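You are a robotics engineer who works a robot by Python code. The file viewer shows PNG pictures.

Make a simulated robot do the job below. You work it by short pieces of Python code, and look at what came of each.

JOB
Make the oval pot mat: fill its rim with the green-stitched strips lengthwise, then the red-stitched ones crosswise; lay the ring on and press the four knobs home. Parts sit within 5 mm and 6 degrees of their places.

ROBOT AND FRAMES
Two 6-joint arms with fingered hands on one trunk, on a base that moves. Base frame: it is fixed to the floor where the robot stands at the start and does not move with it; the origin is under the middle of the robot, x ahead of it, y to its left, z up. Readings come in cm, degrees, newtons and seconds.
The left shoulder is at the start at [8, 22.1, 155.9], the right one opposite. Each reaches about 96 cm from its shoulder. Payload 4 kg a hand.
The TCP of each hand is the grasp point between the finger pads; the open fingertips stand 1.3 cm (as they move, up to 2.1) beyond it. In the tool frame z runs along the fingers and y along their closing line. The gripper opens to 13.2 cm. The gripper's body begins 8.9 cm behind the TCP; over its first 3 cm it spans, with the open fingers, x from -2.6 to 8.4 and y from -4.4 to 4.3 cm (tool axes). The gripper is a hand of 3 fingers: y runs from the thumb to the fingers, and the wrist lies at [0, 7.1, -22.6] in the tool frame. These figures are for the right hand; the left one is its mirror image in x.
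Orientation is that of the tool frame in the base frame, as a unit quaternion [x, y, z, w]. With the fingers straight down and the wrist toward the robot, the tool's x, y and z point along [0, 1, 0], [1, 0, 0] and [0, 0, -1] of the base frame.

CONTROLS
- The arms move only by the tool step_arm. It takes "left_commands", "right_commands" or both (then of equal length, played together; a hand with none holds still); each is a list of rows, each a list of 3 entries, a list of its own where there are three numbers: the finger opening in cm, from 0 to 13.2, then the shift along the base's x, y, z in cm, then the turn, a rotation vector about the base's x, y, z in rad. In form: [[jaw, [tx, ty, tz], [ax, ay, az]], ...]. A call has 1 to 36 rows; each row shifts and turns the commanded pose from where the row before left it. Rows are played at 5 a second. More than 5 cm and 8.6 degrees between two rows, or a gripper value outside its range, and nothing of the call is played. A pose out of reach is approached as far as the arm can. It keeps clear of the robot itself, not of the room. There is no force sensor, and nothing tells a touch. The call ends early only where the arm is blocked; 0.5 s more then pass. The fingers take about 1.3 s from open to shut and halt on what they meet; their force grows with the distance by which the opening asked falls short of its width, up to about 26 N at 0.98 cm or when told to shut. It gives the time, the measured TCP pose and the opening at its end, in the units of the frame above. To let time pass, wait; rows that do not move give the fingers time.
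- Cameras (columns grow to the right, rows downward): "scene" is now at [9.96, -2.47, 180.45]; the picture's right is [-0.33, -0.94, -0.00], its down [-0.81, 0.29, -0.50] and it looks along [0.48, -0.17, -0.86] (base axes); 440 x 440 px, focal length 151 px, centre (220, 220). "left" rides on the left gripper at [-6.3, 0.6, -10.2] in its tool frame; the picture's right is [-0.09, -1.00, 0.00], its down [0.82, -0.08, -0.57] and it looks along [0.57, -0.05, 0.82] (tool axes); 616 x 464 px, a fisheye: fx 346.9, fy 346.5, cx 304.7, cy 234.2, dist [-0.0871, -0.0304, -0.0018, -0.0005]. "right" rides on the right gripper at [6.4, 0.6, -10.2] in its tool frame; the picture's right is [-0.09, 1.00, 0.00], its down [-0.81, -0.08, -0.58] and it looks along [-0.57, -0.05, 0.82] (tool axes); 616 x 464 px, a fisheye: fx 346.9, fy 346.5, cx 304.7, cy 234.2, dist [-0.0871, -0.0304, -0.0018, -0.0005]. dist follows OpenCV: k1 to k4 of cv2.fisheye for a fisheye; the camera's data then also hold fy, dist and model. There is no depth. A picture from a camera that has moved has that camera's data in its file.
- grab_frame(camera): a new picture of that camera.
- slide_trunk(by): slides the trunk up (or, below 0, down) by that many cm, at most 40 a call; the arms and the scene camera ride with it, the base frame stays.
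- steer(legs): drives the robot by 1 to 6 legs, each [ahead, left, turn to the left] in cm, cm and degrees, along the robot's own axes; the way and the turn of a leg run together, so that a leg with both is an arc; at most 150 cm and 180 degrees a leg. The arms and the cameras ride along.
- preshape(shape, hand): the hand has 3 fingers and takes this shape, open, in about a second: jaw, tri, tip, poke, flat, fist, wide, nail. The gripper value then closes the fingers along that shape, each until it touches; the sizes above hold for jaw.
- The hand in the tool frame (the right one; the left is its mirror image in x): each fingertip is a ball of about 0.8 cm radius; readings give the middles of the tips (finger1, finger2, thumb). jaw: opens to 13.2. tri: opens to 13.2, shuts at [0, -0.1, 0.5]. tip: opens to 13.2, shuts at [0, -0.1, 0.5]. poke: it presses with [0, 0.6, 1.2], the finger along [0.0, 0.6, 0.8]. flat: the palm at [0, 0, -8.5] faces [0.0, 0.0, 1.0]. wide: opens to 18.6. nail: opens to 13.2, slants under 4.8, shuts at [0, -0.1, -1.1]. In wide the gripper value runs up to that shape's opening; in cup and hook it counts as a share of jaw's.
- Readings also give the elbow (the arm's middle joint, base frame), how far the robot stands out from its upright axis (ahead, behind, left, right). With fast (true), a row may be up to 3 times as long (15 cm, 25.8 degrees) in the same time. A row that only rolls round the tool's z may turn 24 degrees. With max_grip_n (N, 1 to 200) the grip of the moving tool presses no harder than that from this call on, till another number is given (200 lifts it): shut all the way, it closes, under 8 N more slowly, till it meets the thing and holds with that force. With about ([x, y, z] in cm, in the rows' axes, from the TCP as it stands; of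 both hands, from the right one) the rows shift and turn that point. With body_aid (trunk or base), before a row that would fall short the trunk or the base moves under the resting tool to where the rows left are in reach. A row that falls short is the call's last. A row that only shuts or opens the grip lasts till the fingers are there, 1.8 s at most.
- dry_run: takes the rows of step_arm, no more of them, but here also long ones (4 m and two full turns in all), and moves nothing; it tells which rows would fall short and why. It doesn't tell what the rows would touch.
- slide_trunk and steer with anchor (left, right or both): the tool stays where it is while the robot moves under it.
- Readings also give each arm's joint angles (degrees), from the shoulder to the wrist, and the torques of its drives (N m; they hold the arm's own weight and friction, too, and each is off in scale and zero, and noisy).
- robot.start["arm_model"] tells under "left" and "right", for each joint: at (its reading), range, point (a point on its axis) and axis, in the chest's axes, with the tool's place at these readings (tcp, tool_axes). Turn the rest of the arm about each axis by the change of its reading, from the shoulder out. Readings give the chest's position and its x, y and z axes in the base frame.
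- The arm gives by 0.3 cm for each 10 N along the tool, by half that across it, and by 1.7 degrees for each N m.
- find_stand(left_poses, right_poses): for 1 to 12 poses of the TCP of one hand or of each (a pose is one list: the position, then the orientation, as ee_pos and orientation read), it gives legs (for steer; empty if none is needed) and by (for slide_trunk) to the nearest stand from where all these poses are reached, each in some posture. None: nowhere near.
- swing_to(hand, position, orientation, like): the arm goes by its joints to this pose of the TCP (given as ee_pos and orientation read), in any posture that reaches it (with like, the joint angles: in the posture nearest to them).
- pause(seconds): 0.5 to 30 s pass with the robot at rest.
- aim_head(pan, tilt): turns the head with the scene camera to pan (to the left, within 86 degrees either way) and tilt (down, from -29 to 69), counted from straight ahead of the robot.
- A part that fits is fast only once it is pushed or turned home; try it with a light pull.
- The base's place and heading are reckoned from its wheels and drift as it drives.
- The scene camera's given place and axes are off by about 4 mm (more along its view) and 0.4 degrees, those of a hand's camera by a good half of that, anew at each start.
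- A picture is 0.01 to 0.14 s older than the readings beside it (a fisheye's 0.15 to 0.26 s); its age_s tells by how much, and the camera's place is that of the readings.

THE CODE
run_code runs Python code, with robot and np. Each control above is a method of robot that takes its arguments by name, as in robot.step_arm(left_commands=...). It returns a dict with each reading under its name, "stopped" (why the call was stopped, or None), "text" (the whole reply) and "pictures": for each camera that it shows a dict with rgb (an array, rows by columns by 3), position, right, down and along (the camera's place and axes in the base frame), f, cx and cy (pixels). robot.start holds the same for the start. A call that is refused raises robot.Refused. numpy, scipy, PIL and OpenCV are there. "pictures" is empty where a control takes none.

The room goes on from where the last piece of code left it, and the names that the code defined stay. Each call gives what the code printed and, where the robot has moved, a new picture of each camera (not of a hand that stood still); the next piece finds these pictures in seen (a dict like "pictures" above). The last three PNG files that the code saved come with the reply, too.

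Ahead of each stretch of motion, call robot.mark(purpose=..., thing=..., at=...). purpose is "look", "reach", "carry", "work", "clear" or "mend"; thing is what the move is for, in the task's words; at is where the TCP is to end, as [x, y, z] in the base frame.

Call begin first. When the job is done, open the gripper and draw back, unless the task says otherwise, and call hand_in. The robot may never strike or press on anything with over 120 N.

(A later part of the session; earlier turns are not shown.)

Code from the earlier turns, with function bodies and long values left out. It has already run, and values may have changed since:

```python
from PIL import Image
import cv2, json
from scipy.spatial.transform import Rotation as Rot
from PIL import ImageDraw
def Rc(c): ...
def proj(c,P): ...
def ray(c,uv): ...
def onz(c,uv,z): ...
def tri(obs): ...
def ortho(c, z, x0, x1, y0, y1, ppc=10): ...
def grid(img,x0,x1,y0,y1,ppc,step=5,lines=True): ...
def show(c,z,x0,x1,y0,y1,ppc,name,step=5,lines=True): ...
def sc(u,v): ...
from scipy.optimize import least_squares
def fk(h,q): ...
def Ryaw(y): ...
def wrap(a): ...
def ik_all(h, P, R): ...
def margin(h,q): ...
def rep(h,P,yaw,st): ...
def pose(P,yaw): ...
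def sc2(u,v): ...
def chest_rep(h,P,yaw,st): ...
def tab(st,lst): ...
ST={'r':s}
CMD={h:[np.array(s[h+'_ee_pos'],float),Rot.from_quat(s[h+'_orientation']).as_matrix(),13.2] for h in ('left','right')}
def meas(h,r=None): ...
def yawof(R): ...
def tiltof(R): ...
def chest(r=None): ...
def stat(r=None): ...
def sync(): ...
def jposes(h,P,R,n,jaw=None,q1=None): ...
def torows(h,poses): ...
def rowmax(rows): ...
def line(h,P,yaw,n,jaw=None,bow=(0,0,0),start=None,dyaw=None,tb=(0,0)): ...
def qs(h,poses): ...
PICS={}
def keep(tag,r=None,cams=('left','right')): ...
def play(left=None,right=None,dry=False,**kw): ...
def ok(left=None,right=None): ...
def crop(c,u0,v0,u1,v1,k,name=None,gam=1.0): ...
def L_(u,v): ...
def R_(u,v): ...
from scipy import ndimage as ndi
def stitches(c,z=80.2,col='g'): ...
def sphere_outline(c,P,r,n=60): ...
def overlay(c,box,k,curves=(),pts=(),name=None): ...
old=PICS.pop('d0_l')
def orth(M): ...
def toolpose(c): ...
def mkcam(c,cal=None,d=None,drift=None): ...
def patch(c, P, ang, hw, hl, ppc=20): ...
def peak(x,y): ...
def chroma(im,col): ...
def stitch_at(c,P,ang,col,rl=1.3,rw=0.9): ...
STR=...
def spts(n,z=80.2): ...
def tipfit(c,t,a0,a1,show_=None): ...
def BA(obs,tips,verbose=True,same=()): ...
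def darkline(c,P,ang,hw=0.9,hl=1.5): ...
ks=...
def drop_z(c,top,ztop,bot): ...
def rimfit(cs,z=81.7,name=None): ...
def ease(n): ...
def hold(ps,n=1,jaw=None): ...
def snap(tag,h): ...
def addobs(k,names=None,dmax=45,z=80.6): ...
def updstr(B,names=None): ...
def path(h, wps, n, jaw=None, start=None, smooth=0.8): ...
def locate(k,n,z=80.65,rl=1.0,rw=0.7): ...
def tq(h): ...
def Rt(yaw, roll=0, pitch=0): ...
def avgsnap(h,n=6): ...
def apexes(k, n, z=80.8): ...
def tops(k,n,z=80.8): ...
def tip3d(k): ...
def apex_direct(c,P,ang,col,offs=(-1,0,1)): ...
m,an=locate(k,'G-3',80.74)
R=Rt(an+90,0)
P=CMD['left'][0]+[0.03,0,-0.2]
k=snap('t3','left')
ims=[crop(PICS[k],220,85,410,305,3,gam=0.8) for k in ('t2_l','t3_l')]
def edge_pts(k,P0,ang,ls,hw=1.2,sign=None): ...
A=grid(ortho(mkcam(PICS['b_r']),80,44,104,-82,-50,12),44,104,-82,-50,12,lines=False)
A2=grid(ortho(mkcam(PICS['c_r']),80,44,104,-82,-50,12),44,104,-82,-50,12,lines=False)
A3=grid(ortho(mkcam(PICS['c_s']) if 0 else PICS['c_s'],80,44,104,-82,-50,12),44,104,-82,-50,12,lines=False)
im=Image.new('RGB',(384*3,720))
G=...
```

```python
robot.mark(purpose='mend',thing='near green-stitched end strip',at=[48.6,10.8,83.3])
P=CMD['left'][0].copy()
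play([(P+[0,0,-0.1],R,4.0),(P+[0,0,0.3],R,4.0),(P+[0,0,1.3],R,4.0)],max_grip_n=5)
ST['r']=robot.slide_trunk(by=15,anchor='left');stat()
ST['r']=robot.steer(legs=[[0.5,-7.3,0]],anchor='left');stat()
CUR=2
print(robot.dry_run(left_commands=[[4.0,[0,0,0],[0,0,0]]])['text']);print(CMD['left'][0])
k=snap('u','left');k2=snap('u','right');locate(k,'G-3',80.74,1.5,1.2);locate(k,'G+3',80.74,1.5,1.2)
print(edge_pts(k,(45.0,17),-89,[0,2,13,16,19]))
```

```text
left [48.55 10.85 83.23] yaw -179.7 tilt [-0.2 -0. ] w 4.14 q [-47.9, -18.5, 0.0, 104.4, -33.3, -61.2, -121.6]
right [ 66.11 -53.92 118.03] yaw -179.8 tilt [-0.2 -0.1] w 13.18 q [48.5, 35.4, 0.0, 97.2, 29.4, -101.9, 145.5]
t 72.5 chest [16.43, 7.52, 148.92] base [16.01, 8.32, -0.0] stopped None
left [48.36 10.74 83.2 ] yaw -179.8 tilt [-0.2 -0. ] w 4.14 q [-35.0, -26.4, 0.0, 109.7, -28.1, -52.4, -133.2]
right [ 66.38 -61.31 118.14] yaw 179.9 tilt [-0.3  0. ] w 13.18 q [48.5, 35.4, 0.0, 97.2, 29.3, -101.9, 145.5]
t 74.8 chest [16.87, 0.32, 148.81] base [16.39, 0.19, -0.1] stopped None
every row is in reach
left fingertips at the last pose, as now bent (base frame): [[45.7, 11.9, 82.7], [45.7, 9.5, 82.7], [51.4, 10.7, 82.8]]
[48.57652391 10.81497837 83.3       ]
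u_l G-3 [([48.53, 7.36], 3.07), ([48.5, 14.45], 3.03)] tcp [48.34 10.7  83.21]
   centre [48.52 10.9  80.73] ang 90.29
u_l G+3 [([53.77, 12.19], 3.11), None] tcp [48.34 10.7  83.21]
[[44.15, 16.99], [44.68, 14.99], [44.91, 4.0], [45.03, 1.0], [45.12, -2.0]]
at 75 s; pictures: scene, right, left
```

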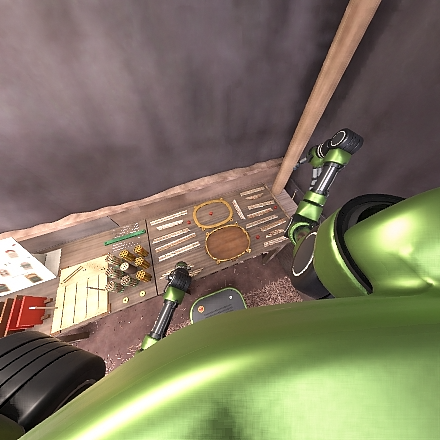

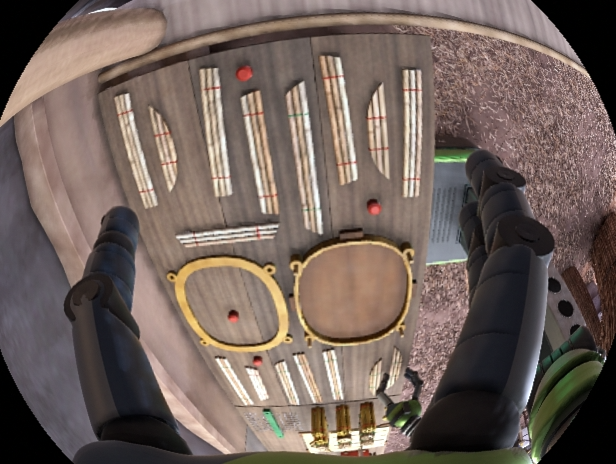

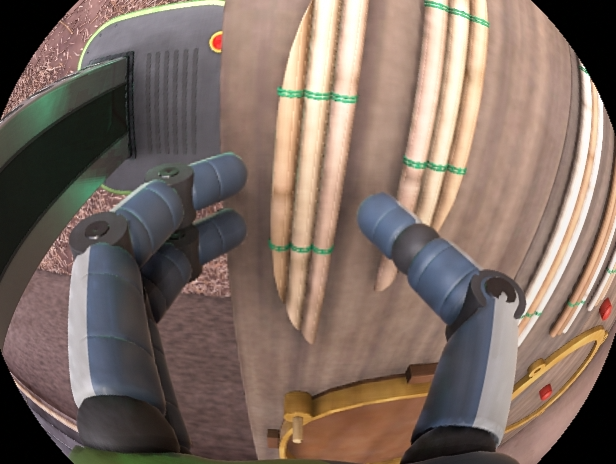

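```python
CMD['left']=[np.array([48.45,10.72,83.22]),Ryaw(180.2),4.0]
CMD['right'][0],CMD['right'][1]=meas('right')
def xe(y): return 45.05-0.023*y
z=81.42
a=line('left',(48.55,10.9,z),180.3,4)
b=hold(a,1,jaw=0)
c_=line('left',(xe(3)+1.6,3.0,z),255.3,13,start=b[-1])
p=hold(b+c_,1);print(qs('left',p)[[3,10,-1]].round())
if ok(p):
    robot.mark(purpose='carry',thing='near green-stitched end strip, to the table edge for a deeper grip',at=[46.6,3,81.4])
    play(p,max_grip_n=4);tq('left');k=snap('v','left')
    STR['G-3'][:3]=[46.6,3.0,165.3];tops(k,'G-3');locate(k,'G-3',80.74,1.5,1.0);print(edge_pts(k,(45.0,10),-89,[0,2,4,11,13,15]))
```

```text
[[ -34.  -25.    0.  106.  -29.  -50. -133.   49.]
 [ -47.  -18.    0.  101.  -40.  -79.  -92.   52.]
 [ -52.   -6.    0.   91.  -32. -108.  -56.   56.]]
left cmd [46.58  3.   81.42] meas [46.54, 2.93, 81.54] tilt [0.4 0.1] w 2.64 tips [[-1.2, 1.93, 0.55], [1.26, 2.28, 0.45], [0.0, -2.13, 0.32]] tq [-1.01, 6.31, 0.8, 4.8, 0.18, -0.29, 0.04] t 80.0
v_l tops over TCP [-0.68 -0.64 -0.67] tcp [46.57  2.99 81.51]
v_l G-3 [([49.82, 1.92], 2.99), ([43.11, 4.23], 2.98)] tcp [46.57  2.99 81.51]
   centre [46.46  3.08 80.76] ang 160.97
[[44.64, 9.99], [44.75, 8.0], [44.85, 6.0], [44.18, -1.02], [44.97, -3.0], [45.72, -4.99]]
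at 80 s; pictures: scene, left
```

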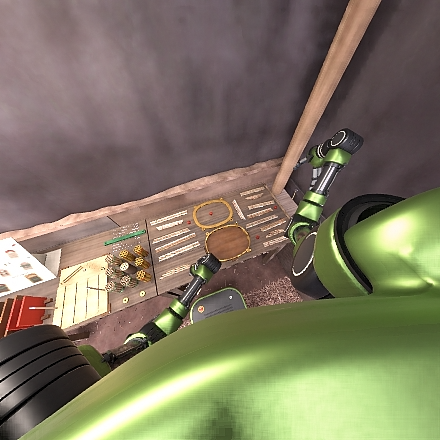

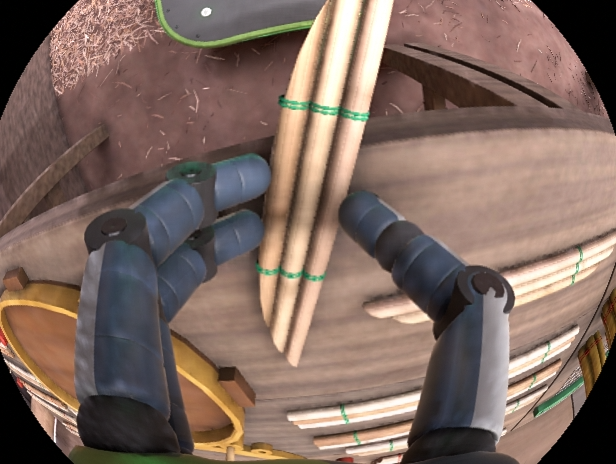

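```python
P0=CMD['left'][0].copy();R0_=CMD['left'][1]
an=161.0;u=np.array([np.cos(np.radians(an)),np.sin(np.radians(an)),0]);cen=np.array([46.46-0.5,3.08,0])+(P0-[46.57,2.99,0])*[1,1,0]
G_=cen+3.15*u;R=Ryaw(an+90+1)
p=[(P0+[-0.3,0,0],R0_,0),(P0+[-0.5,0,0],R0_,0),(P0+[-0.5,0,0],R0_,3.9)]
p+=path('left',[((*(cen+2.9*u)[:2],81.4),an+91,3.9),((*G_[:2],80.75),an+91,3.9)],6,start=p[-1],smooth=0.5)
p=hold(p,1);print(np.array([q[0] for q in p]).round(2))
robot.mark(purpose='reach',thing='near green-stitched end strip',at=[*G_[:2].round(1),80.8])
play(p,max_grip_n=4);tq('left');k=snap('w','left')
STR['G-3'][:3]=[45.96,3.08,161];tops(k,'G-3');locate(k,'G-3',80.74,1.5,1.0)
```

```text
[[46.28  3.   81.42]
 [46.08  3.   81.42]
 [46.08  3.   81.42]
 [45.64  3.16 81.42]
 [44.93  3.42 81.41]
 [44.08  3.72 81.41]
 [43.3   4.01 81.36]
 [43.08  4.08 81.  ]
 [42.99  4.12 80.75]
 [42.99  4.12 80.75]]
left cmd [42.99  4.12 80.75] meas [43.03, 4.09, 80.78] tilt [0.1 0.1] w 4.01 tips [[-1.16, 2.65, 0.53], [1.14, 2.65, 0.54], [0.01, -2.83, 0.39]] tq [-2.01, 4.72, 0.83, 5.45, -0.25, -0.36, 0.05] t 82.8
w_l tops over TCP [-0.09 -0.1  -0.06] tcp [43.02  4.05 80.8 ]
w_l G-3 [([49.29, 1.71], 2.95), ([42.62, 3.97], 3.02)] tcp [43.02  4.05 80.8 ]
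   centre [46.01  2.82 80.68] ang 161.25
at 83 s; pictures: scene, left
```

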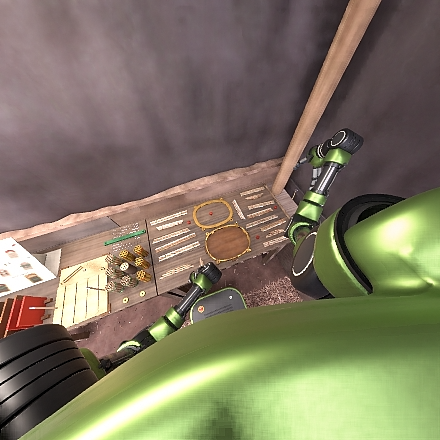

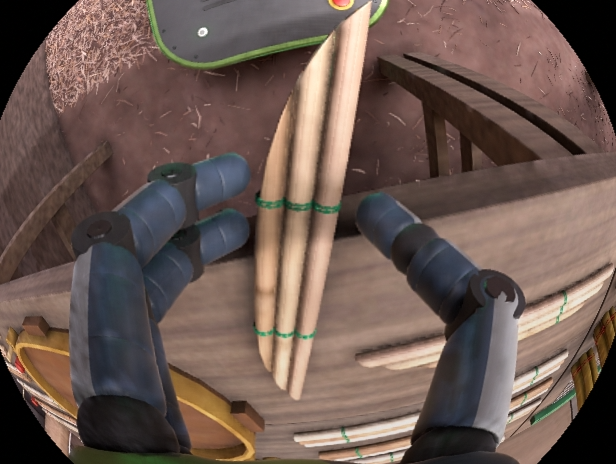

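```python
P=CMD['left'][0]+[-0.07,-0.2,-0.08]
play([(P,R,3.9),(P,R,0),(P,R,0)],max_grip_n=10);tq('left');k=snap('x1','left');tops(k,'G-3');print(tip3d(k))
robot.mark(purpose='carry',thing='near green-stitched end strip',at=[54,-16,82])
play([(P+[0,0,z],R,0) for z in (0.2,0.5,0.8,0.8)]);tq('left');k=snap('x2','left');tops(k,'G-3',81.5);print(tip3d(k))
```

```text
left cmd [42.92  3.92 80.67] meas [42.87, 3.93, 80.63] tilt [0.1 0.1] w 2.59 tips [[-1.21, 2.0, 0.52], [1.2, 2.15, 0.51], [-0.07, -2.06, 0.33]] tq [-1.28, 4.71, 0.24, 5.69, -0.29, -0.42, -0.02] t 84.4
x1_l tops over TCP [0.3  0.24 0.21] tcp [42.9   3.9  80.68]
[[2.77, 0.35], [2.22, 0.33], [-2.21, 0.47]]
left cmd [42.92  3.92 81.47] meas [43.01, 4.05, 81.55] tilt [0.1 0.1] w 2.56 tips [[-1.21, 2.0, 0.52], [1.2, 2.15, 0.51], [-0.07, -2.06, 0.33]] tq [-1.62, 4.72, 0.49, 6.16, -0.37, -0.57, 0.07] t 85.4
x2_l tops over TCP [0.3  0.27 0.2 ] tcp [42.89  4.   81.52]
[[2.96, 0.34], [2.27, 0.42], [-2.23, 0.38]]
at 85 s; pictures: scene, left
```

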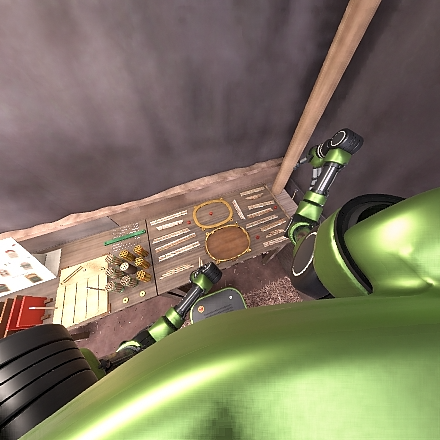

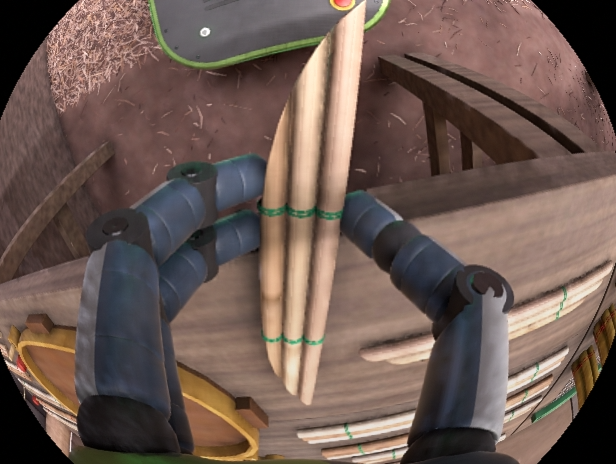

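```python
P=CMD['left'][0].copy()
p=hold(path('left',[(P+[0.6,-0.2,1.8],249,0),((48.5,1,86.5),222,0),((55,-9,87.5),181.5,0)],17),2)
print(qs('left',p)[::3].round())
if ok(p):
    play(p);tq('left');k=snap('y','left')
    c=mkcam(PICS[k]);c['rgb']=avgsnap('left',4);PICS[k]['rgb']=c['rgb']
    show(c,82.0,46,75,-37,-2,30,'a.png',step=2,lines=False)
```

```text
[[ -57.  -11.    0.   96.  -32. -109.  -56.   54.]
 [ -56.  -11.    0.   99.  -35. -108.  -62.   53.]
 [ -55.  -10.    0.  100.  -39. -101.  -78.   52.]
 [ -54.   -7.    0.  100.  -40.  -91.  -94.   52.]
 [ -54.   -2.    0.   96.  -38.  -80. -107.   54.]
 [ -53.    1.    0.   93.  -34.  -73. -118.   55.]
 [ -53.    2.    0.   92.  -34.  -71. -121.   55.]]
left cmd [55.  -9.  87.5] meas [55.05, -8.97, 87.51] tilt [ 0. -0.] w 2.56 tips [[-1.21, 2.0, 0.52], [1.2, 2.15, 0.51], [-0.07, -2.06, 0.33]] tq [-1.56, 10.12, 0.32, 6.84, -0.27, 0.17, -0.06] t 89.3
at 89 s; pictures: scene, left, a.png
```

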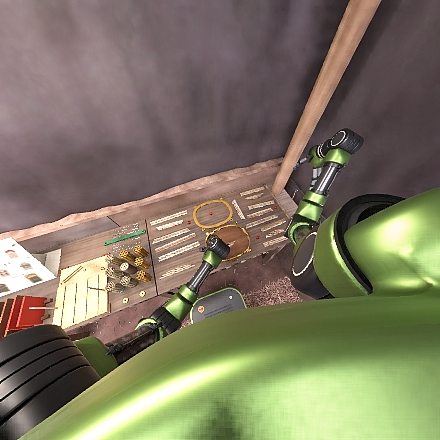

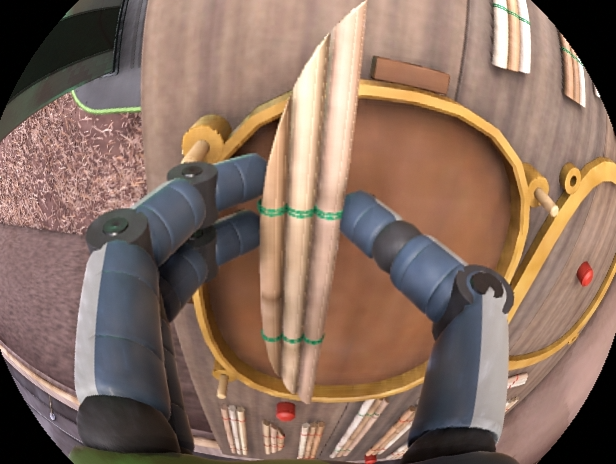

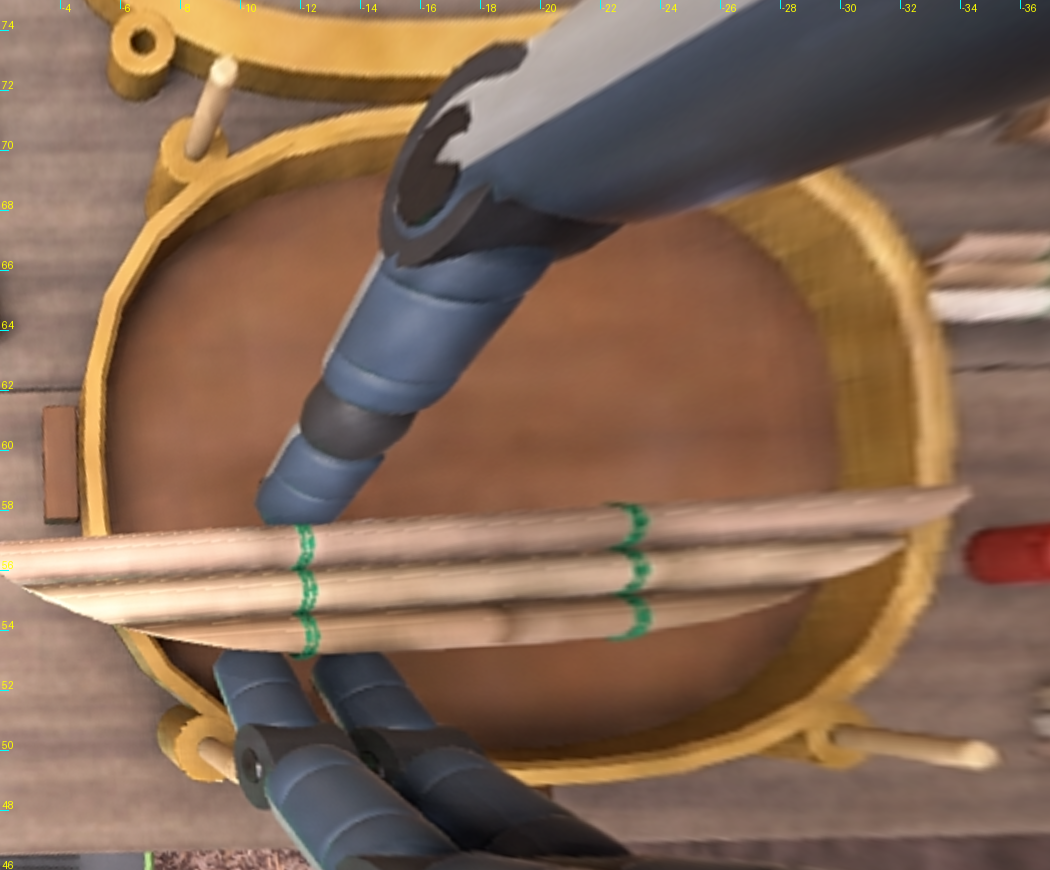

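```python
def sup(A,B,n,t):
    c,s_=np.cos(t),np.sin(t);r=(np.abs(c/A)**n+np.abs(s_/B)**n)**(-1/n);p=np.stack([r*c,r*s_],-1)
    g=np.stack([np.sign(c)*np.abs(p[:,0]/A)**(n-1)/A,np.sign(s_)*np.abs(p[:,1]/B)**(n-1)/B],-1);return p,g/np.linalg.norm(g,axis=1,keepdims=True)
def rot2(a): a=np.radians(a);return np.array([[np.cos(a),-np.sin(a)],[np.sin(a),np.cos(a)]])
TRAY=dict(x=60.0,y=-19.0,a=91.5,A=13.7,B=10.8,n=2.7,zt=81.95,zf=80.3,th=0.6,z0=80.0)
TT=np.linspace(0,2*np.pi,180,endpoint=False)
def traycurve(T,kind,t=TT):
    p,g=sup(T['A'],T['B'],T['n'],t)
    if kind[0]=='o': p=p+g*T['th']
    Q=rot2(T['a']);p=p@Q.T+[T['x'],T['y']];z={'it':T['zt'],'ib':T['zf'],'ot':T['zt'],'ob':T['z0']}[kind]
    return np.c_[p,np.full(len(p),z)],g@Q.T
def yellow(c):
    if 'Y' not in c:
        a=cv2.GaussianBlur(c['rgb'].astype(np.float32),(0,0),0.7);c['Y']=((a[...,1]-a[...,2])/(a.sum(2)+30)).astype(np.float32);c['a']=a
    return c['Y']
def trayedges(k,T,c,rad=4,kinds=('it','ib','ot','ob')):
    Y=yellow(PICS[k]);a=PICS[k]['a'];out=[]
    for kind in kinds:
        P,g=traycurve(T,kind);facing=((c['position'][:2]-P[:,:2])*g).sum(1)   # >0: the camera is outside this bit of wall
        vis={'it':facing>0.3,'ib':facing<-0.3,'ot':facing<-0.3,'ob':facing>0.3}[kind]
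        if kind[0]=='o':
            p,_=sup(T['A'],T['B'],T['n'],TT);vis&=(np.hypot(np.abs(p[:,0])-9.7,np.abs(p[:,1])-9.1)>3.0)
            if kind=='ob': vis&=(np.abs(p[:,0])>3.5)&(np.abs(p[:,1])>3.5)
        uv=proj(c,P);tg=np.roll(uv,-1,0)-np.roll(uv,1,0);nn=np.c_[-tg[:,1],tg[:,0]];nn/=np.linalg.norm(nn,axis=1,keepdims=True)+1e-9
        o=proj(c,P+np.c_[g,np.zeros(len(g))]*0.1)-uv;nn*=np.sign((nn*o).sum(1))[:,None]
        if kind[0]=='o': nn=-nn      # nn points into the yellow
        vis&=(uv[:,0]>8)&(uv[:,0]<608)&(uv[:,1]>8)&(uv[:,1]<440)&(np.hypot(uv[:,0]-308,uv[:,1]-232)<300)
        d=np.arange(-rad-2,rad+2.01,0.25)
        for i in np.nonzero(vis)[0]:
            X=(uv[i]+d[:,None]*nn[i]).astype(np.float32);v=cv2.remap(Y,X[None,:,0],X[None,:,1],cv2.INTER_LINEAR)[0]
            gr=np.gradient(ndi.gaussian_filter1d(v,2));m=np.abs(d)<=rad;x,pk=peak(d[m],gr[m]);j=int(np.argmin(np.abs(d-x)))
            lo,hi=v[max(j-8,0)],v[min(j+8,len(d)-1)]
            if abs(x)<rad-0.3 and hi>0.13 and hi-lo>0.05 and lo>0.0: out.append((kind,TT[i],uv[i]+x*nn[i],nn[i]))
    return out
def trayres(T,c,E):
    r=[]
    for kind in ('it','ib','ot','ob'):
        e=[x for x in E if x[0]==kind]
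        if e: P,_=traycurve(T,kind,np.array([x[1] for x in e]));r.append(((proj(c,P)-np.array([x[2] for x in e]))*np.array([x[3] for x in e])).sum(1))
    return np.concatenate(r) if r else np.zeros(0)
def fittray(ks,free,T=None,rads=(7,4,2.5),old=()):
    T=dict(T or TRAY);D={k:np.zeros(6) for k in ks};dr=np.zeros(3)
    sg=np.array([.07,.07,.07,.002,.002,.002])
    def cam(k,d,dr): return mkcam(PICS[k],d=d,drift=dr if k in old else None)
    for rad in rads:
        E={k:trayedges(k,T,cam(k,D[k],dr),rad) for k in ks}
        def un(x):
            U=dict(T);U.update(zip(free,x[:len(free)]));return U,{k:x[len(free)+6*i:][:6]*sg for i,k in enumerate(ks)},x[-3:]*[1,1,.01]
        def f(x):
            U,DD,dd=un(x);return np.concatenate([trayres(U,cam(k,DD[k],dd),E[k])/1.0 for k in ks]+[x[len(free):-3],x[-3:]])
        x0=np.r_[[T[n] for n in free],np.concatenate([D[k]/sg for k in ks]),dr/[1,1,.01]]
        so=least_squares(f,x0,loss='soft_l1',f_scale=0.5,max_nfev=20);T,D,dr=un(so.x)
    print({n:round(float(T[n]),2) for n in free},'drift',dr.round(3),{k:(len(E[k]),round(float(np.median(np.abs(trayres(T,cam(k,D[k],dr),E[k])))),2),D[k][:3].round(2).tolist()) for k in ks})
    return T,D,dr
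T,D,dr=fittray(['y_l','u_l','u_r','c_l','c_r','d_l','v_l','x2_l'],['x','y','a','A','B','n','zt','zf','th'],old=('c_l','c_r','d_l'))
c=mkcam(PICS['y_l'],d=D['y_l'])
overlay(c,(160,40,580,430),3,[proj(c,np.r_[traycurve(T,kd)[0],traycurve(T,kd)[0][:1]]) for kd in ('it','ib','ot')],name='a.png')
```

```text
{'x': 60.49, 'y': -19.39, 'a': 91.8, 'A': 13.56, 'B': 10.78, 'n': 2.52, 'zt': 81.76, 'zf': 80.84, 'th': 1.07} drift [ 0.104  0.514 -0.   ] {'y_l': (116, 0.3, [0.04, -0.15, 0.37]), 'u_l': (26, 0.19, [0.33, 0.01, -0.03]), 'u_r': (131, 0.82, [0.01, 0.56, -0.01]), 'c_l': (229, 0.36, [0.01, 0.01, -0.13]), 'c_r': (152, 0.56, [-0.0, -0.04, 0.02]), 'd_l': (82, 0.32, [-0.01, 0.02, -0.01]), 'v_l': (58, 0.29, [-0.5, -0.04, 0.0]), 'x2_l': (43, 0.42, [-0.59, 0.01, -0.04])}
at 89 s; pictures: a.png
```

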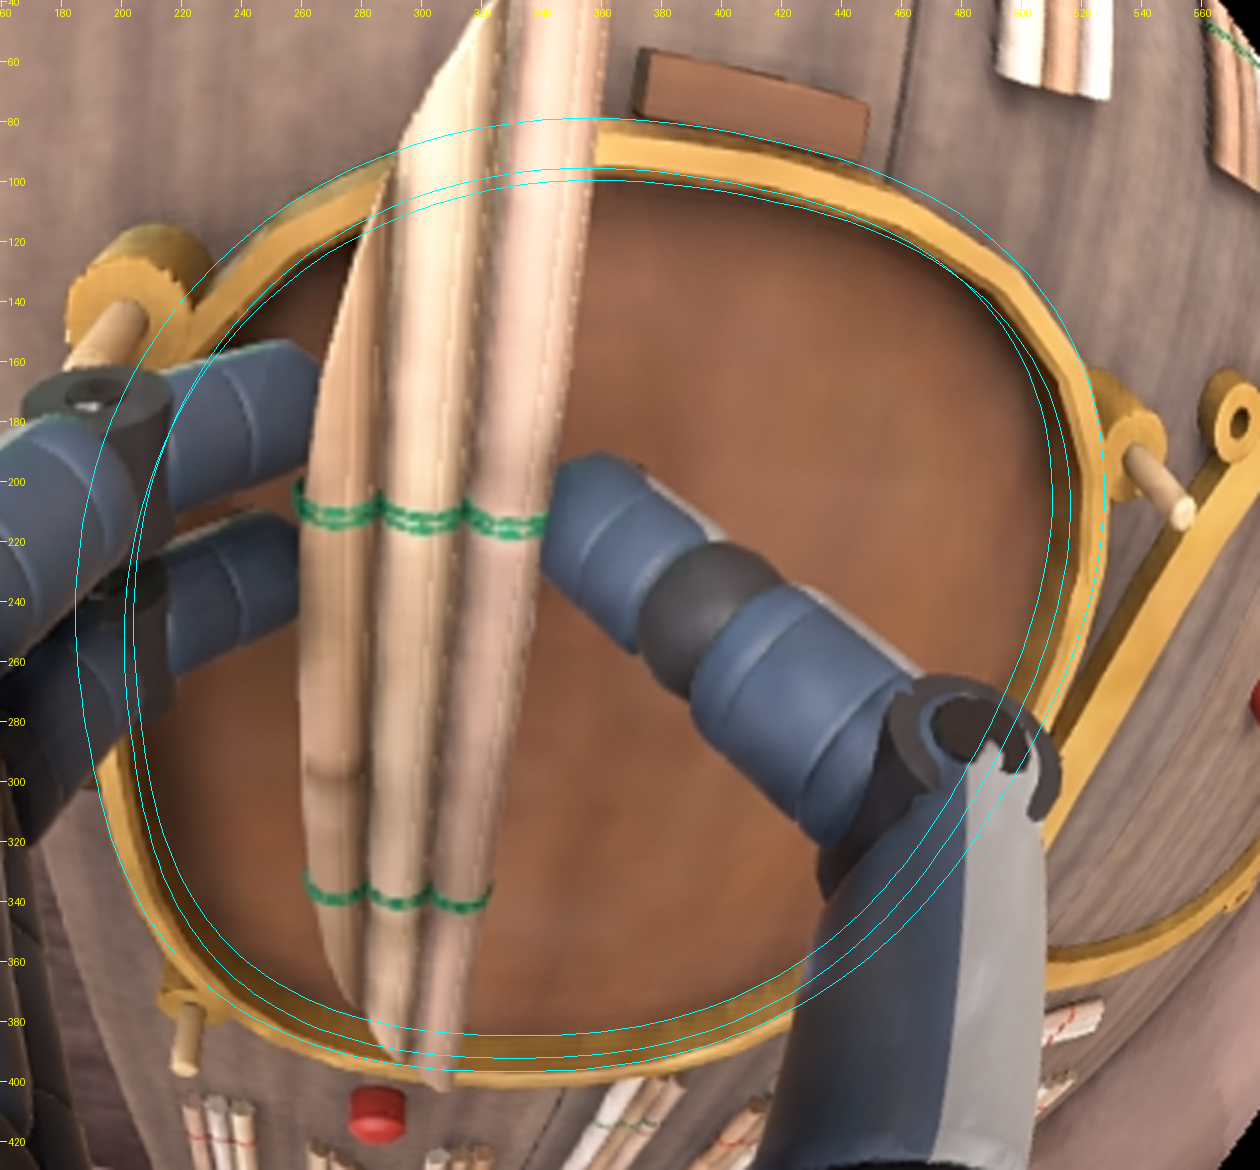

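```python
def lum(c):
    if 'Lm' not in c:
        a=cv2.GaussianBlur(c['rgb'].astype(np.float32),(0,0),0.5);c['a']=a;c['Lm']=(0.5*a[...,0]+0.7*a[...,1]-0.55*a[...,2]).astype(np.float32)
    return c['Lm']
def samp(img,X): X=X.astype(np.float32);return cv2.remap(img,X[None,:,0],X[None,:,1],cv2.INTER_LINEAR)[0]
def trayedges(k,T,c,rad=4,kinds=('it','ot')):
    Y=lum(PICS[k]);a=PICS[k]['a'];out=[]
    Pi,g=traycurve(T,'it');Po,_=traycurve(T,'ot');ui,uo=proj(c,Pi),proj(c,Po);uv=(ui+uo)/2
    tg=np.roll(uv,-1,0)-np.roll(uv,1,0);nn=np.c_[-tg[:,1],tg[:,0]];nn/=np.linalg.norm(nn,axis=1,keepdims=True)+1e-9
    wd=((uo-ui)*nn).sum(1);nn*=np.sign(wd)[:,None];wd=np.abs(wd)
    p,_=sup(T['A'],T['B'],T['n'],TT);vis=(np.hypot(np.abs(p[:,0])-9.7,np.abs(p[:,1])-9.1)>2.2)
    vis&=(uv[:,0]>12)&(uv[:,0]<604)&(uv[:,1]>12)&(uv[:,1]<440)&(np.hypot(uv[:,0]-308,uv[:,1]-232)<295)&(wd>2.0)
    for i in np.nonzero(vis)[0]:
        d=np.arange(-rad-wd[i]/2-3,rad+wd[i]/2+3.01,0.25);v=samp(Y,uv[i]+d[:,None]*nn[i]);gr=np.gradient(ndi.gaussian_filter1d(v,1.5))*4
        sc_=np.interp(d-wd[i]/2,d,gr)-np.interp(d+wd[i]/2,d,gr);m=np.abs(d)<=rad;x0,_=peak(d[m],sc_[m])
        col=samp(a,(uv[i]+x0*nn[i])[None])[0]
        if not (col[0]>130 and 0.66<col[1]/col[0]<0.88 and col[2]/col[1]<0.72): continue
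        m=np.abs(d-(x0-wd[i]/2))<1.3;xi,gi=peak(d[m],gr[m]);m=np.abs(d-(x0+wd[i]/2))<1.3;xo,go=peak(d[m],-gr[m])
        if gi>6 and go>6:
            out.append(('it',TT[i],uv[i]+xi*nn[i],nn[i]));out.append(('ot',TT[i],uv[i]+xo*nn[i],nn[i]))
    return out
def rob(r,s=0.5): return np.sign(r)*np.sqrt(2*s*s*(np.sqrt(1+(r/s)**2)-1))
def fittray(ks,free,T=None,rads=(8,4,2.5),old=(),sg=np.array([.07,.07,.07,.002,.002,.002]),quiet=False):
    T=dict(T or TRAY);D={k:np.zeros(6) for k in ks};dr=np.zeros(3)
    def cam(k,d,dr): return mkcam(PICS[k],d=d,drift=dr if k in old else None)
    for rad in rads:
        E={k:trayedges(k,T,cam(k,D[k],dr),rad) for k in ks}
        def un(x):
            U=dict(T);U.update(zip(free,x[:len(free)]));return U,{k:x[len(free)+6*i:][:6]*sg for i,k in enumerate(ks)},x[-3:]*[1,1,.01]
        def f(x):
            U,DD,dd=un(x);return np.concatenate([rob(trayres(U,cam(k,DD[k],dd),E[k]))/1.2 for k in ks]+[x[len(free):-3],x[-3:]])
        x0=np.r_[[T[n] for n in free],np.concatenate([D[k]/sg for k in ks]),dr/[1,1,.01]]
        so=least_squares(f,x0,max_nfev=20);T,D,dr=un(so.x)
    if not quiet: print({n:round(float(T[n]),2) for n in free},'drift',dr.round(3),{k:(len(E[k]),round(float(np.median(np.abs(trayres(T,cam(k,D[k],dr),E[k])))),2),D[k][:3].round(2).tolist()) for k in ks})
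    return T,D,dr
TRAY.update(x=59.95,y=-19.05,a=91.4,A=13.65,B=10.8,n=2.7,th=0.6)
T,D,dr=fittray(['y_l','u_l','u_r','c_l','c_r','d_l','v_l','x2_l'],['x','y','a','A','B','n','zt','th'],old=('c_l','c_r','d_l'))
c=mkcam(PICS['y_l'],d=D['y_l'])
overlay(c,(160,40,580,430),3,[proj(c,np.r_[traycurve(T,kd)[0],traycurve(T,kd)[0][:1]]) for kd in ('it','ib','ot')],name='a.png')
```

```text
{'x': 60.24, 'y': -19.03, 'a': 91.15, 'A': 13.69, 'B': 10.74, 'n': 2.54, 'zt': 81.98, 'th': 0.68} drift [ 0.089 -0.061 -0.007] {'y_l': (176, 0.6, [0.02, 0.16, 0.01]), 'u_l': (46, 0.35, [0.14, 0.01, 0.02]), 'u_r': (74, 0.23, [0.06, -0.0, -0.01]), 'c_l': (210, 0.3, [-0.03, -0.04, 0.05]), 'c_r': (154, 0.28, [0.0, 0.04, 0.02]), 'd_l': (114, 0.26, [0.02, 0.0, 0.02]), 'v_l': (82, 0.65, [-0.18, -0.18, -0.04]), 'x2_l': (72, 0.5, [-0.03, 0.01, -0.06])}
at 89 s; pictures: a.png
```

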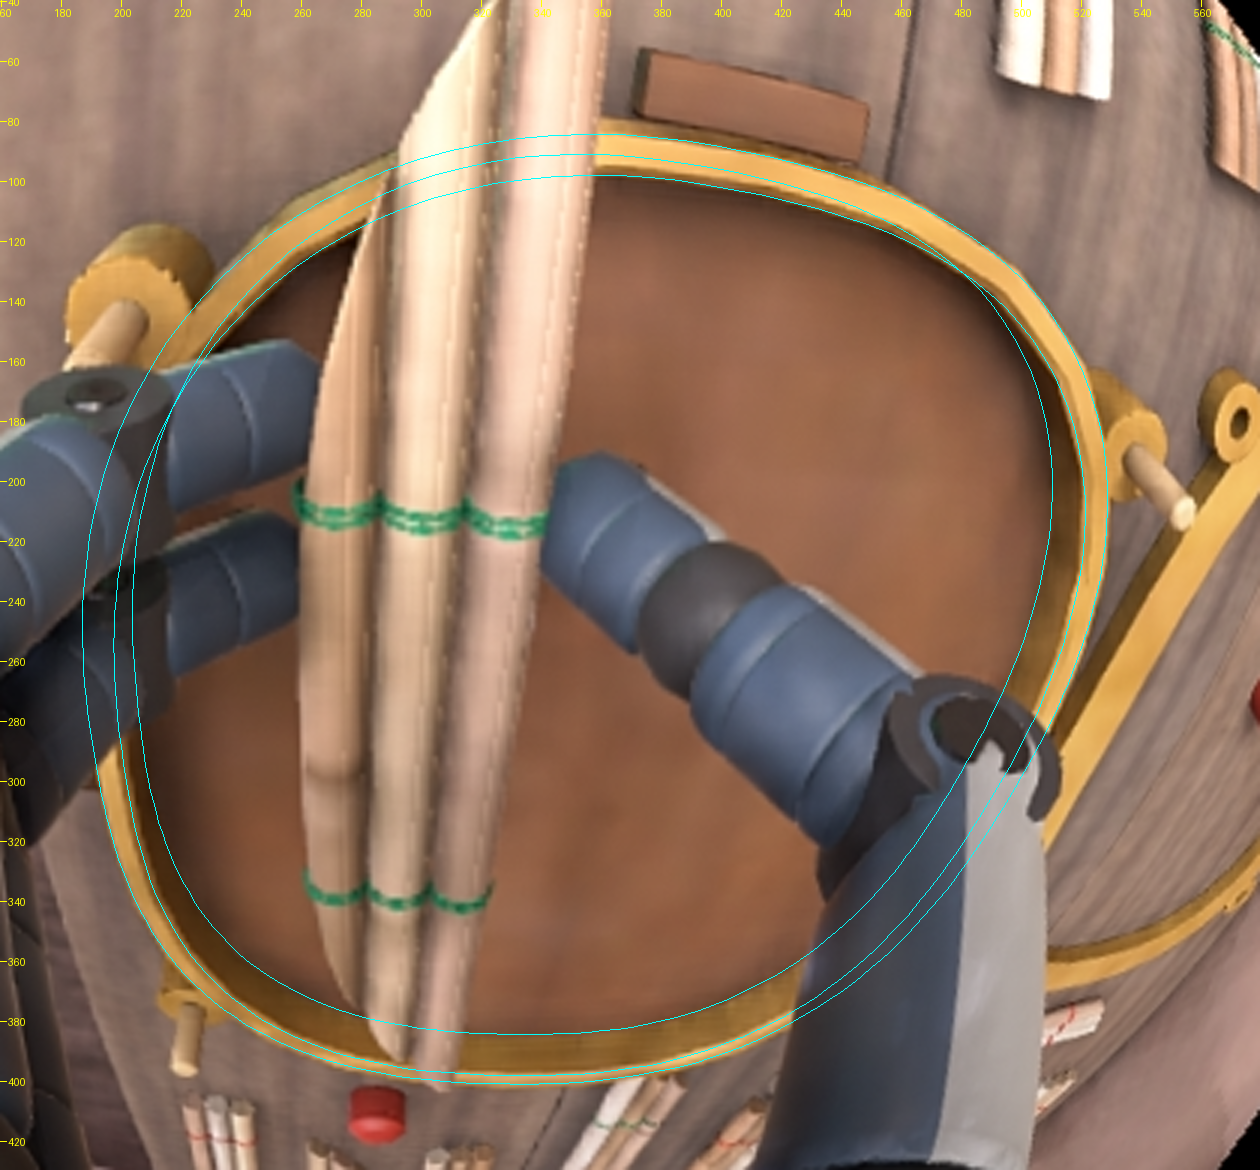

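```python
NK=list(range(3,19))
def traycurve(T,kind,t=TT):
    p,g=sup(T['A'],T['B'],T['n'],t)
    off=sum(T.get('f%d'%j,0)*np.cos(2*j*t) for j in NK)+(T['th'] if kind[0]=='o' else 0)
    p=p+g*np.reshape(off+0*t,(-1,1))
    Q=rot2(T['a']);p=p@Q.T+[T['x'],T['y']];z={'it':T['zt'],'ib':T['zf'],'ot':T['zt'],'ob':T['z0']}[kind]
    return np.c_[p,np.full(len(p),z)],g@Q.T
T.update({'f%d'%j:0.0 for j in NK})
T,D,dr=fittray(['y_l','u_l','u_r','c_l','c_r','d_l','v_l','x2_l'],['x','y','a','A','B','n','zt','th']+['f%d'%j for j in NK],T=T,rads=(2.5,2),old=('c_l','c_r','d_l'))
TRAY.update(T)
def stripfit(k,n,P0,ang,free_z=True,c=None,rl=1.2,rw=0.9,quiet=False,pitch_sd=1.5):
    # pose of a strip from its two stitches; P0 = guess of the middle of its top
    c=c or mkcam(PICS[k]);sp=STR[n][3];col=STR[n][4];e=np.array([np.cos(np.radians(ang)),np.sin(np.radians(ang)),0]);obs=[]
    for sgn in (-1,1):
        r=stitch_at(c,np.array(P0,float)+sgn*sp/2*e,ang,col,rl,rw)
        if r is None: continue
        row=apex_direct(c,r[0],ang,col,(-r[1]/3,0,r[1]/3));nn=np.array([-e[1],e[0],0])
        obs.append((sgn,[proj(c,q) for q in row],[proj(c,r[0]+nn*w*r[1]/2) for w in (-1,1)]))
    if len(obs)<2:
        if not quiet: print(k,n,'stitches seen:',len(obs))
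        return None
    def frame(x): return Rot.from_euler('ZYX',x[3:6],degrees=True).as_matrix()
    def f(x):
        Q=frame(x);r=[]
        for sgn,ap,ends in obs:
            for w,uv in zip((-1,0,1),ap):
                X=x[:3]+Q@[sgn*sp/2,w*0.995,0];u0=proj(c,X);t=proj(c,X+Q[:,1]*.1)-u0;t/=np.linalg.norm(t);r.append((u0-uv)@[-t[1],t[0]]/0.25)
            for w,uv in zip((-1,1),ends):
                # silhouette of the outer cane
                X0=x[:3]+Q@[sgn*sp/2,w*0.995,-0.42];d=Q.T@(X0-c['position']);nv=np.array([-d[2],d[1]]);nv*=np.sign(nv[0])*w;nv/=np.linalg.norm(nv)
                ab=np.array([0.51,0.42]);s_=ab**2*nv/np.linalg.norm(ab*nv);X=X0+Q@[0,s_[0],s_[1]]
                u0=proj(c,X);t=proj(c,X+Q[:,0]*.1)-u0;t/=np.linalg.norm(t);r.append((u0-uv)@[-t[1],t[0]]/0.7)
        r+=[x[4]/(pitch_sd if free_z else 0.01),x[5]/(6 if free_z else 0.01),(x[2]-P0[2])/(1 if free_z is True else 0.001 if free_z is False else 1)]
        return np.array(r)
    so=least_squares(f,[*P0,ang,0,0]);x=so.x
    if not quiet: print(k,n,'top centre',x[:3].round(2),'ang %.2f pitch %.2f roll %.2f'%tuple(x[3:]),'rms %.2f'%np.sqrt(np.mean(so.fun**2)))
    return x[:3],frame(x),c
def inhand(k,n,s,**kw):
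    c=mkcam(PICS[k]);h=c['cam'];sg=1 if h=='left' else -1
    P0=c['tcp']+c['R']@[sg*s,0,-0.15];d=-sg*c['R'][:,0];ang=np.degrees(np.arctan2(d[1],d[0]))
    r=stripfit(k,n,P0,ang,quiet=True,rl=1.8,rw=1.1,**kw)
    if r is None: print('in hand: not found');return
    t=c['R'].T@(r[0]-c['tcp']);Q=c['R'].T@r[1];E=Rot.from_matrix(Ryaw(0)@Q).as_euler('ZYX',degrees=True)
    print(k,n,'in hand: top centre (tool)',t.round(2),'yaw off %.2f pitch %.2f roll %.2f'%(wrap(E[0]+90*sg),E[1],E[2]))
    return t,Q
for k in ('w_l','x1_l','x2_l','y_l'): IH=inhand(k,'G-3',3.2)
```

```text
{'x': 60.25, 'y': -19.03, 'a': 91.33, 'A': 13.43, 'B': 10.64, 'n': 3.46, 'zt': 81.98, 'th': 0.7, 'f3': 0.11, 'f4': 0.37, 'f5': 0.07, 'f6': -0.33, 'f7': -0.11, 'f8': 0.24, 'f9': 0.11, 'f10': -0.17, 'f11': -0.08, 'f12': 0.1, 'f13': 0.05, 'f14': -0.06, 'f15': -0.03, 'f16': 0.04, 'f17': 0.03, 'f18': 0.0} drift [ 0.098 -0.045 -0.004] {'y_l': (180, 0.7, [0.0, 0.15, 0.03]), 'u_l': (48, 0.38, [0.13, 0.01, 0.01]), 'u_r': (78, 0.19, [0.06, -0.0, -0.01]), 'c_l': (214, 0.28, [-0.03, -0.04, 0.04]), 'c_r': (158, 0.27, [0.0, 0.03, 0.01]), 'd_l': (116, 0.33, [0.03, 0.01, 0.01]), 'v_l': (82, 0.66, [-0.17, -0.18, -0.05]), 'x2_l': (72, 0.58, [-0.03, 0.02, -0.05])}
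w_l G-3 in hand: top centre (tool) [ 3.01  0.24 -0.2 ] yaw off -0.64 pitch -1.79 roll -0.20
x1_l G-3 in hand: top centre (tool) [ 2.47 -0.13 -1.18] yaw off 0.22 pitch -5.28 roll 2.08
x2_l G-3 in hand: top centre (tool) [ 2.45 -0.14 -1.19] yaw off 0.15 pitch -5.19 roll 2.09
in hand: not found
at 89 s; pictures: none, as the robot has not moved
```

```python
NK=[]
TRAY=dict(x=60.24,y=-19.03,a=91.4,A=13.69,B=10.74,n=2.54,zt=81.98,zf=80.3,th=0.68,z0=80.0)
def chroma(im,col):
    R,G,B=im[...,0],im[...,1],im[...,2]
    if col=='g': return np.maximum((G-np.maximum(R,B))/(G+np.maximum(R,B)+20),-0.05)
    return np.maximum((R-G-0.8*np.clip(G-B,0,99))/(R+G+20),0.04)
for k in ('w_l','x1_l','x2_l','y_l'): IH=inhand(k,'G-3',3.2)
for k in ('t1_l','u_l','q2_l','o2_l'): stripfit(k,'G-3',(48.55,10.85,80.8),90.4)
c=mkcam(PICS['y_l'])
for n,uv,z in [('peg fl',(553.3,210.8),84.45),('peg nr',(220.6,396.3),84.45),('ear fl',(537.5,191),82.0),('ear nl',(202,146),82.0)]: print(n,onz(c,np.array(uv),z).round(2))
```

```text
w_l G-3 in hand: top centre (tool) [ 3.1   0.23 -0.09] yaw off -0.71 pitch -1.16 roll 0.08
x1_l G-3 in hand: top centre (tool) [ 3.2   0.   -0.36] yaw off 2.05 pitch -1.00 roll -1.02
x2_l G-3 in hand: top centre (tool) [ 3.21  0.02 -0.35] yaw off 2.15 pitch -0.83 roll -1.59
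y_l G-3 in hand: top centre (tool) [ 3.34  0.02 -0.18] yaw off 1.78 pitch -0.53 roll -0.91
t1_l G-3 top centre [48.64 10.87 80.87] ang 90.33 pitch -1.37 roll 0.03 rms 0.47
u_l G-3 top centre [48.52 10.95 80.96] ang 90.39 pitch -1.36 roll -0.03 rms 0.63
q2_l G-3 top centre [48.62 10.9  81.03] ang 90.58 pitch -1.19 roll 0.21 rms 0.41
o2_l G-3 top centre [48.91 11.01 81.21] ang 89.09 pitch -1.29 roll 11.44 rms 0.72
peg fl [69.65 -8.41 84.45]
peg nr [ 50.51 -29.64  84.45]
ear fl [69.96 -8.43 82.  ]
ear nl [50.06 -8.95 82.  ]
at 89 s; pictures: none, as the robot has not moved
```

```python
def T2W(l,w,T=None):
    # l along the tray's length (towards +y), w across it (towards +x)
    T=T or TRAY;a=np.radians(T['a']);return np.array([T['x']+l*np.cos(a)+w*np.sin(a),T['y']+l*np.sin(a)-w*np.cos(a)])
def W2T(p,T=None):
    T=T or TRAY;a=np.radians(T['a']);d=np.array(p[:2])-[T['x'],T['y']];return np.array([d[0]*np.cos(a)+d[1]*np.sin(a),d[0]*np.sin(a)-d[1]*np.cos(a)])
yaw=TRAY['a']+90-1.9;R=Ryaw(yaw);P=np.r_[T2W(0,-5.0),0]-R@[3.27,0.02,0];P[2]=81.65;print(P)
p=hold(path('left',[(P+[0,0.6,3.3],yaw,0),(P+[0,0,1.2],yaw,0),(P,yaw,0)],11),1)
play(p);tq('left');k=snap('z1','left');inhand(k,'G-3',3.2)
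Tz,Dz,_=fittray([k],['x','y','a'],rads=(5,2.5))
play([(P,R,3.0),(P,R,3.4),(P,R,3.8),(P,R,3.8)]);tq('left');k=snap('z2','left')
r=stripfit(k,'G-3',np.r_[T2W(0,-5.0),81.1],91.4,free_z=False);print(W2T(r[0]),W2T(r[0],Tz))
```

```text
[ 55.29002756 -15.88245993  81.65      ]
left cmd [ 55.29 -15.88  81.65] meas [55.43, -16.06, 81.82] tilt [ 0.3 -0.2] w 2.59 tips [[-1.2, 1.86, 0.5], [1.2, 2.15, 0.51], [-0.02, -2.1, 0.39]] tq [-0.59, 12.42, 0.56, 3.97, -0.12, 0.27, 0.1] t 91.9
z1_l G-3 in hand: top centre (tool) [ 3.3   0.03 -0.24] yaw off 2.01 pitch -0.98 roll -1.34
{'x': 60.12, 'y': -19.17, 'a': 90.42} drift [0. 0. 0.] {'z1_l': (140, 0.78, [0.0, 0.0, -0.02])}
left cmd [ 55.29 -15.88  81.65] meas [55.42, -16.1, 81.77] tilt [ 0.2 -0.2] w 3.59 tips [[-1.22, 2.45, 0.39], [1.22, 2.54, 0.33], [-0.02, -2.3, 0.25]] tq [-0.2, 12.27, 0.23, 4.39, -0.49, 0.1, 0.0] t 93.8
z2_l G-3 top centre [ 55.31 -19.3   81.1 ] ang 91.70 pitch 0.00 roll 0.00 rms 0.66
[-0.15005801 -4.93299861] [-0.09184873 -4.81317799]
at 94 s; pictures: scene, left
```

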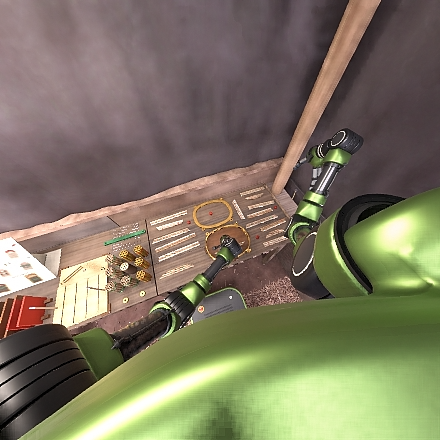

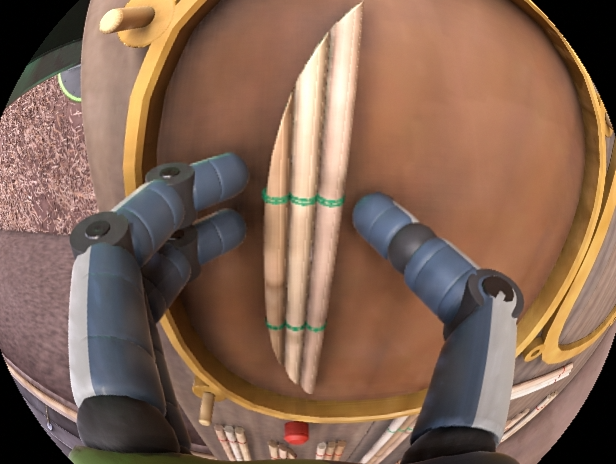

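```python
import matplotlib;matplotlib.use('Agg');import matplotlib.pyplot as plt
ks=['y_l','z1_l','z2_l','u_l','v_l','x2_l','u_r','c_l','c_r','d_l'];old=('c_l','c_r','d_l')
T,D,dr=fittray(ks,['x','y','a','A','B','n','zt','th'],rads=(4,3),old=old)
fig,ax=plt.subplots(figsize=(13,4))
for k in ks[:6]+['c_l']:
    c=mkcam(PICS[k],d=D[k],drift=dr if k in old else None);E=trayedges(k,T,c,4);ts=[];os_=[]
    for e1,e2 in zip(E[::2],E[1::2]):
        P,g=traycurve(T,'it',np.array([e1[1]]));q=(onz(c,e1[2],T['zt'])+onz(c,e2[2],T['zt']))/2
        ts.append(np.degrees(e1[1]));os_.append((q[:2]-P[0,:2])@g[0]-T['th']/2)
    ax.plot(ts,os_,'.',label=k)
ax.set_ylim(-.3,.3);ax.set_xticks(range(0,361,15));ax.grid();ax.legend(ncol=7);fig.tight_layout();fig.savefig('a.png',dpi=90)
```

```text
Traceback (most recent call last):
  File "code61", line 2, in <module>
    import matplotlib;matplotlib.use('Agg');import matplotlib.pyplot as plt
    ^^^^^^^^^^^^^^^^^
ModuleNotFoundError: No module named 'matplotlib'
at 94 s; pictures: none, as the robot has not moved
```

```python
ks=['y_l','z1_l','z2_l','u_l','v_l','x2_l','u_r','c_l','c_r','d_l'];old=('c_l','c_r','d_l')
T,D,dr=fittray(ks,['x','y','a','A','B','n','zt','th'],rads=(4,3),old=old)
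im=Image.new('RGB',(1440,360),'white');d=ImageDraw.Draw(im)
for a in range(0,360,15): d.line([(a*4,0),(a*4,360)],fill=(220,220,220));d.text((a*4+2,2),str(a),fill='black')
for o in (-.2,-.1,0,.1,.2): d.line([(0,180-o*600),(1440,180-o*600)],fill=(220,220,220))
for k,col in zip(ks[:6]+['c_l'],['red','blue','cyan','green','orange','magenta','black']):
    c=mkcam(PICS[k],d=D[k],drift=dr if k in old else None);E=trayedges(k,T,c,4)
    for e1,e2 in zip(E[::2],E[1::2]):
        P,g=traycurve(T,'it',np.array([e1[1]]));q=(onz(c,e1[2],T['zt'])+onz(c,e2[2],T['zt']))/2
        u,v=np.degrees(e1[1])*4,180-600*((q[:2]-P[0,:2])@g[0]-T['th']/2);d.ellipse([u-2,v-2,u+2,v+2],fill=col)
im.save('a.png')
```

```text
{'x': 60.18, 'y': -19.04, 'a': 91.32, 'A': 13.65, 'B': 10.67, 'n': 2.58, 'zt': 81.95, 'th': 0.76} drift [ 0.033 -0.044 -0.005] {'y_l': (178, 0.59, [-0.05, 0.14, 0.03]), 'z1_l': (160, 0.56, [-0.01, 0.06, -0.02]), 'z2_l': (162, 0.51, [0.17, -0.05, 0.12]), 'u_l': (46, 0.53, [0.09, 0.02, -0.0]), 'v_l': (84, 0.58, [-0.2, -0.18, -0.06]), 'x2_l': (74, 0.78, [-0.05, 0.01, -0.08]), 'u_r': (84, 0.15, [0.04, 0.0, -0.02]), 'c_l': (218, 0.3, [-0.03, -0.04, 0.03]), 'c_r': (164, 0.2, [0.0, 0.03, -0.01]), 'd_l': (116, 0.45, [0.03, 0.01, 0.01])}
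at 94 s; pictures: a.png
```

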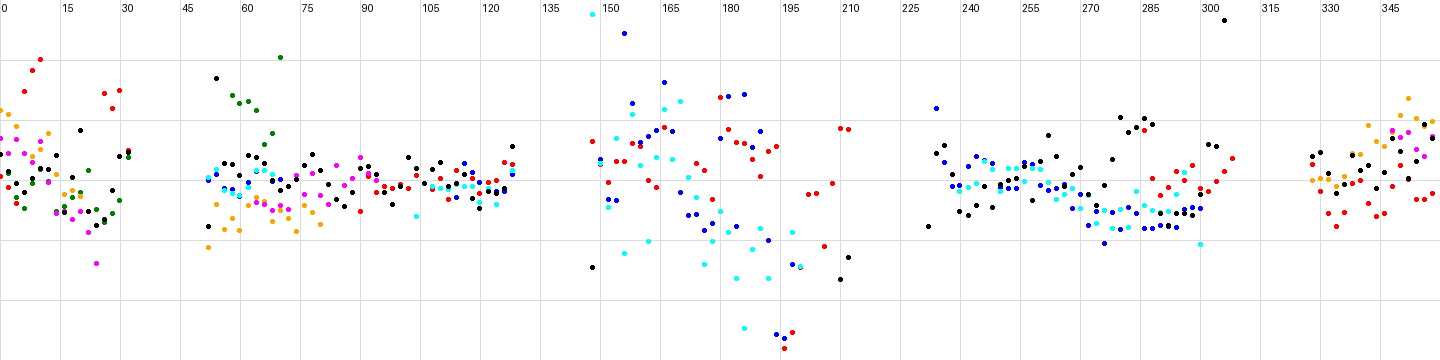

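```python
TRAY.update(x=60.2,y=-19.05,a=91.55,A=13.7,B=10.72,n=2.56,zt=81.97,th=0.68)
yw=TRAY['a']+90;P0=CMD['left'][0].copy()
robot.mark(purpose='work',thing='near green-stitched end strip, pushed out to the rim',at=[*T2W(-0.1,-1.7).round(1),82.0])
p=path('left',[(P0+[0,0,2.0],yw-1,4.2),((*T2W(0.5,1.0),84.0),yw,9.0),((*T2W(-0.1,3.1),83.4),yw,9.0),((*T2W(-0.1,3.1),82.3),yw,9.0)],11,smooth=0.6)
play(hold(p,1));tq('left');k=snap('z3','left');print(tip3d(k))
```

```text
left cmd [ 63.3  -19.07  82.3 ] meas [63.34, -19.06, 82.33] tilt [-0.2  0.1] w 9.19 tips [[-1.25, 5.36, 0.67], [1.26, 5.32, 0.55], [0.01, -5.36, 0.53]] tq [-0.52, 18.37, 0.43, 5.82, -0.46, 0.17, 0.12] t 96.5
[[5.22, 0.46], [5.31, 0.63], [-5.34, 0.41]]
at 97 s; pictures: scene, left
```

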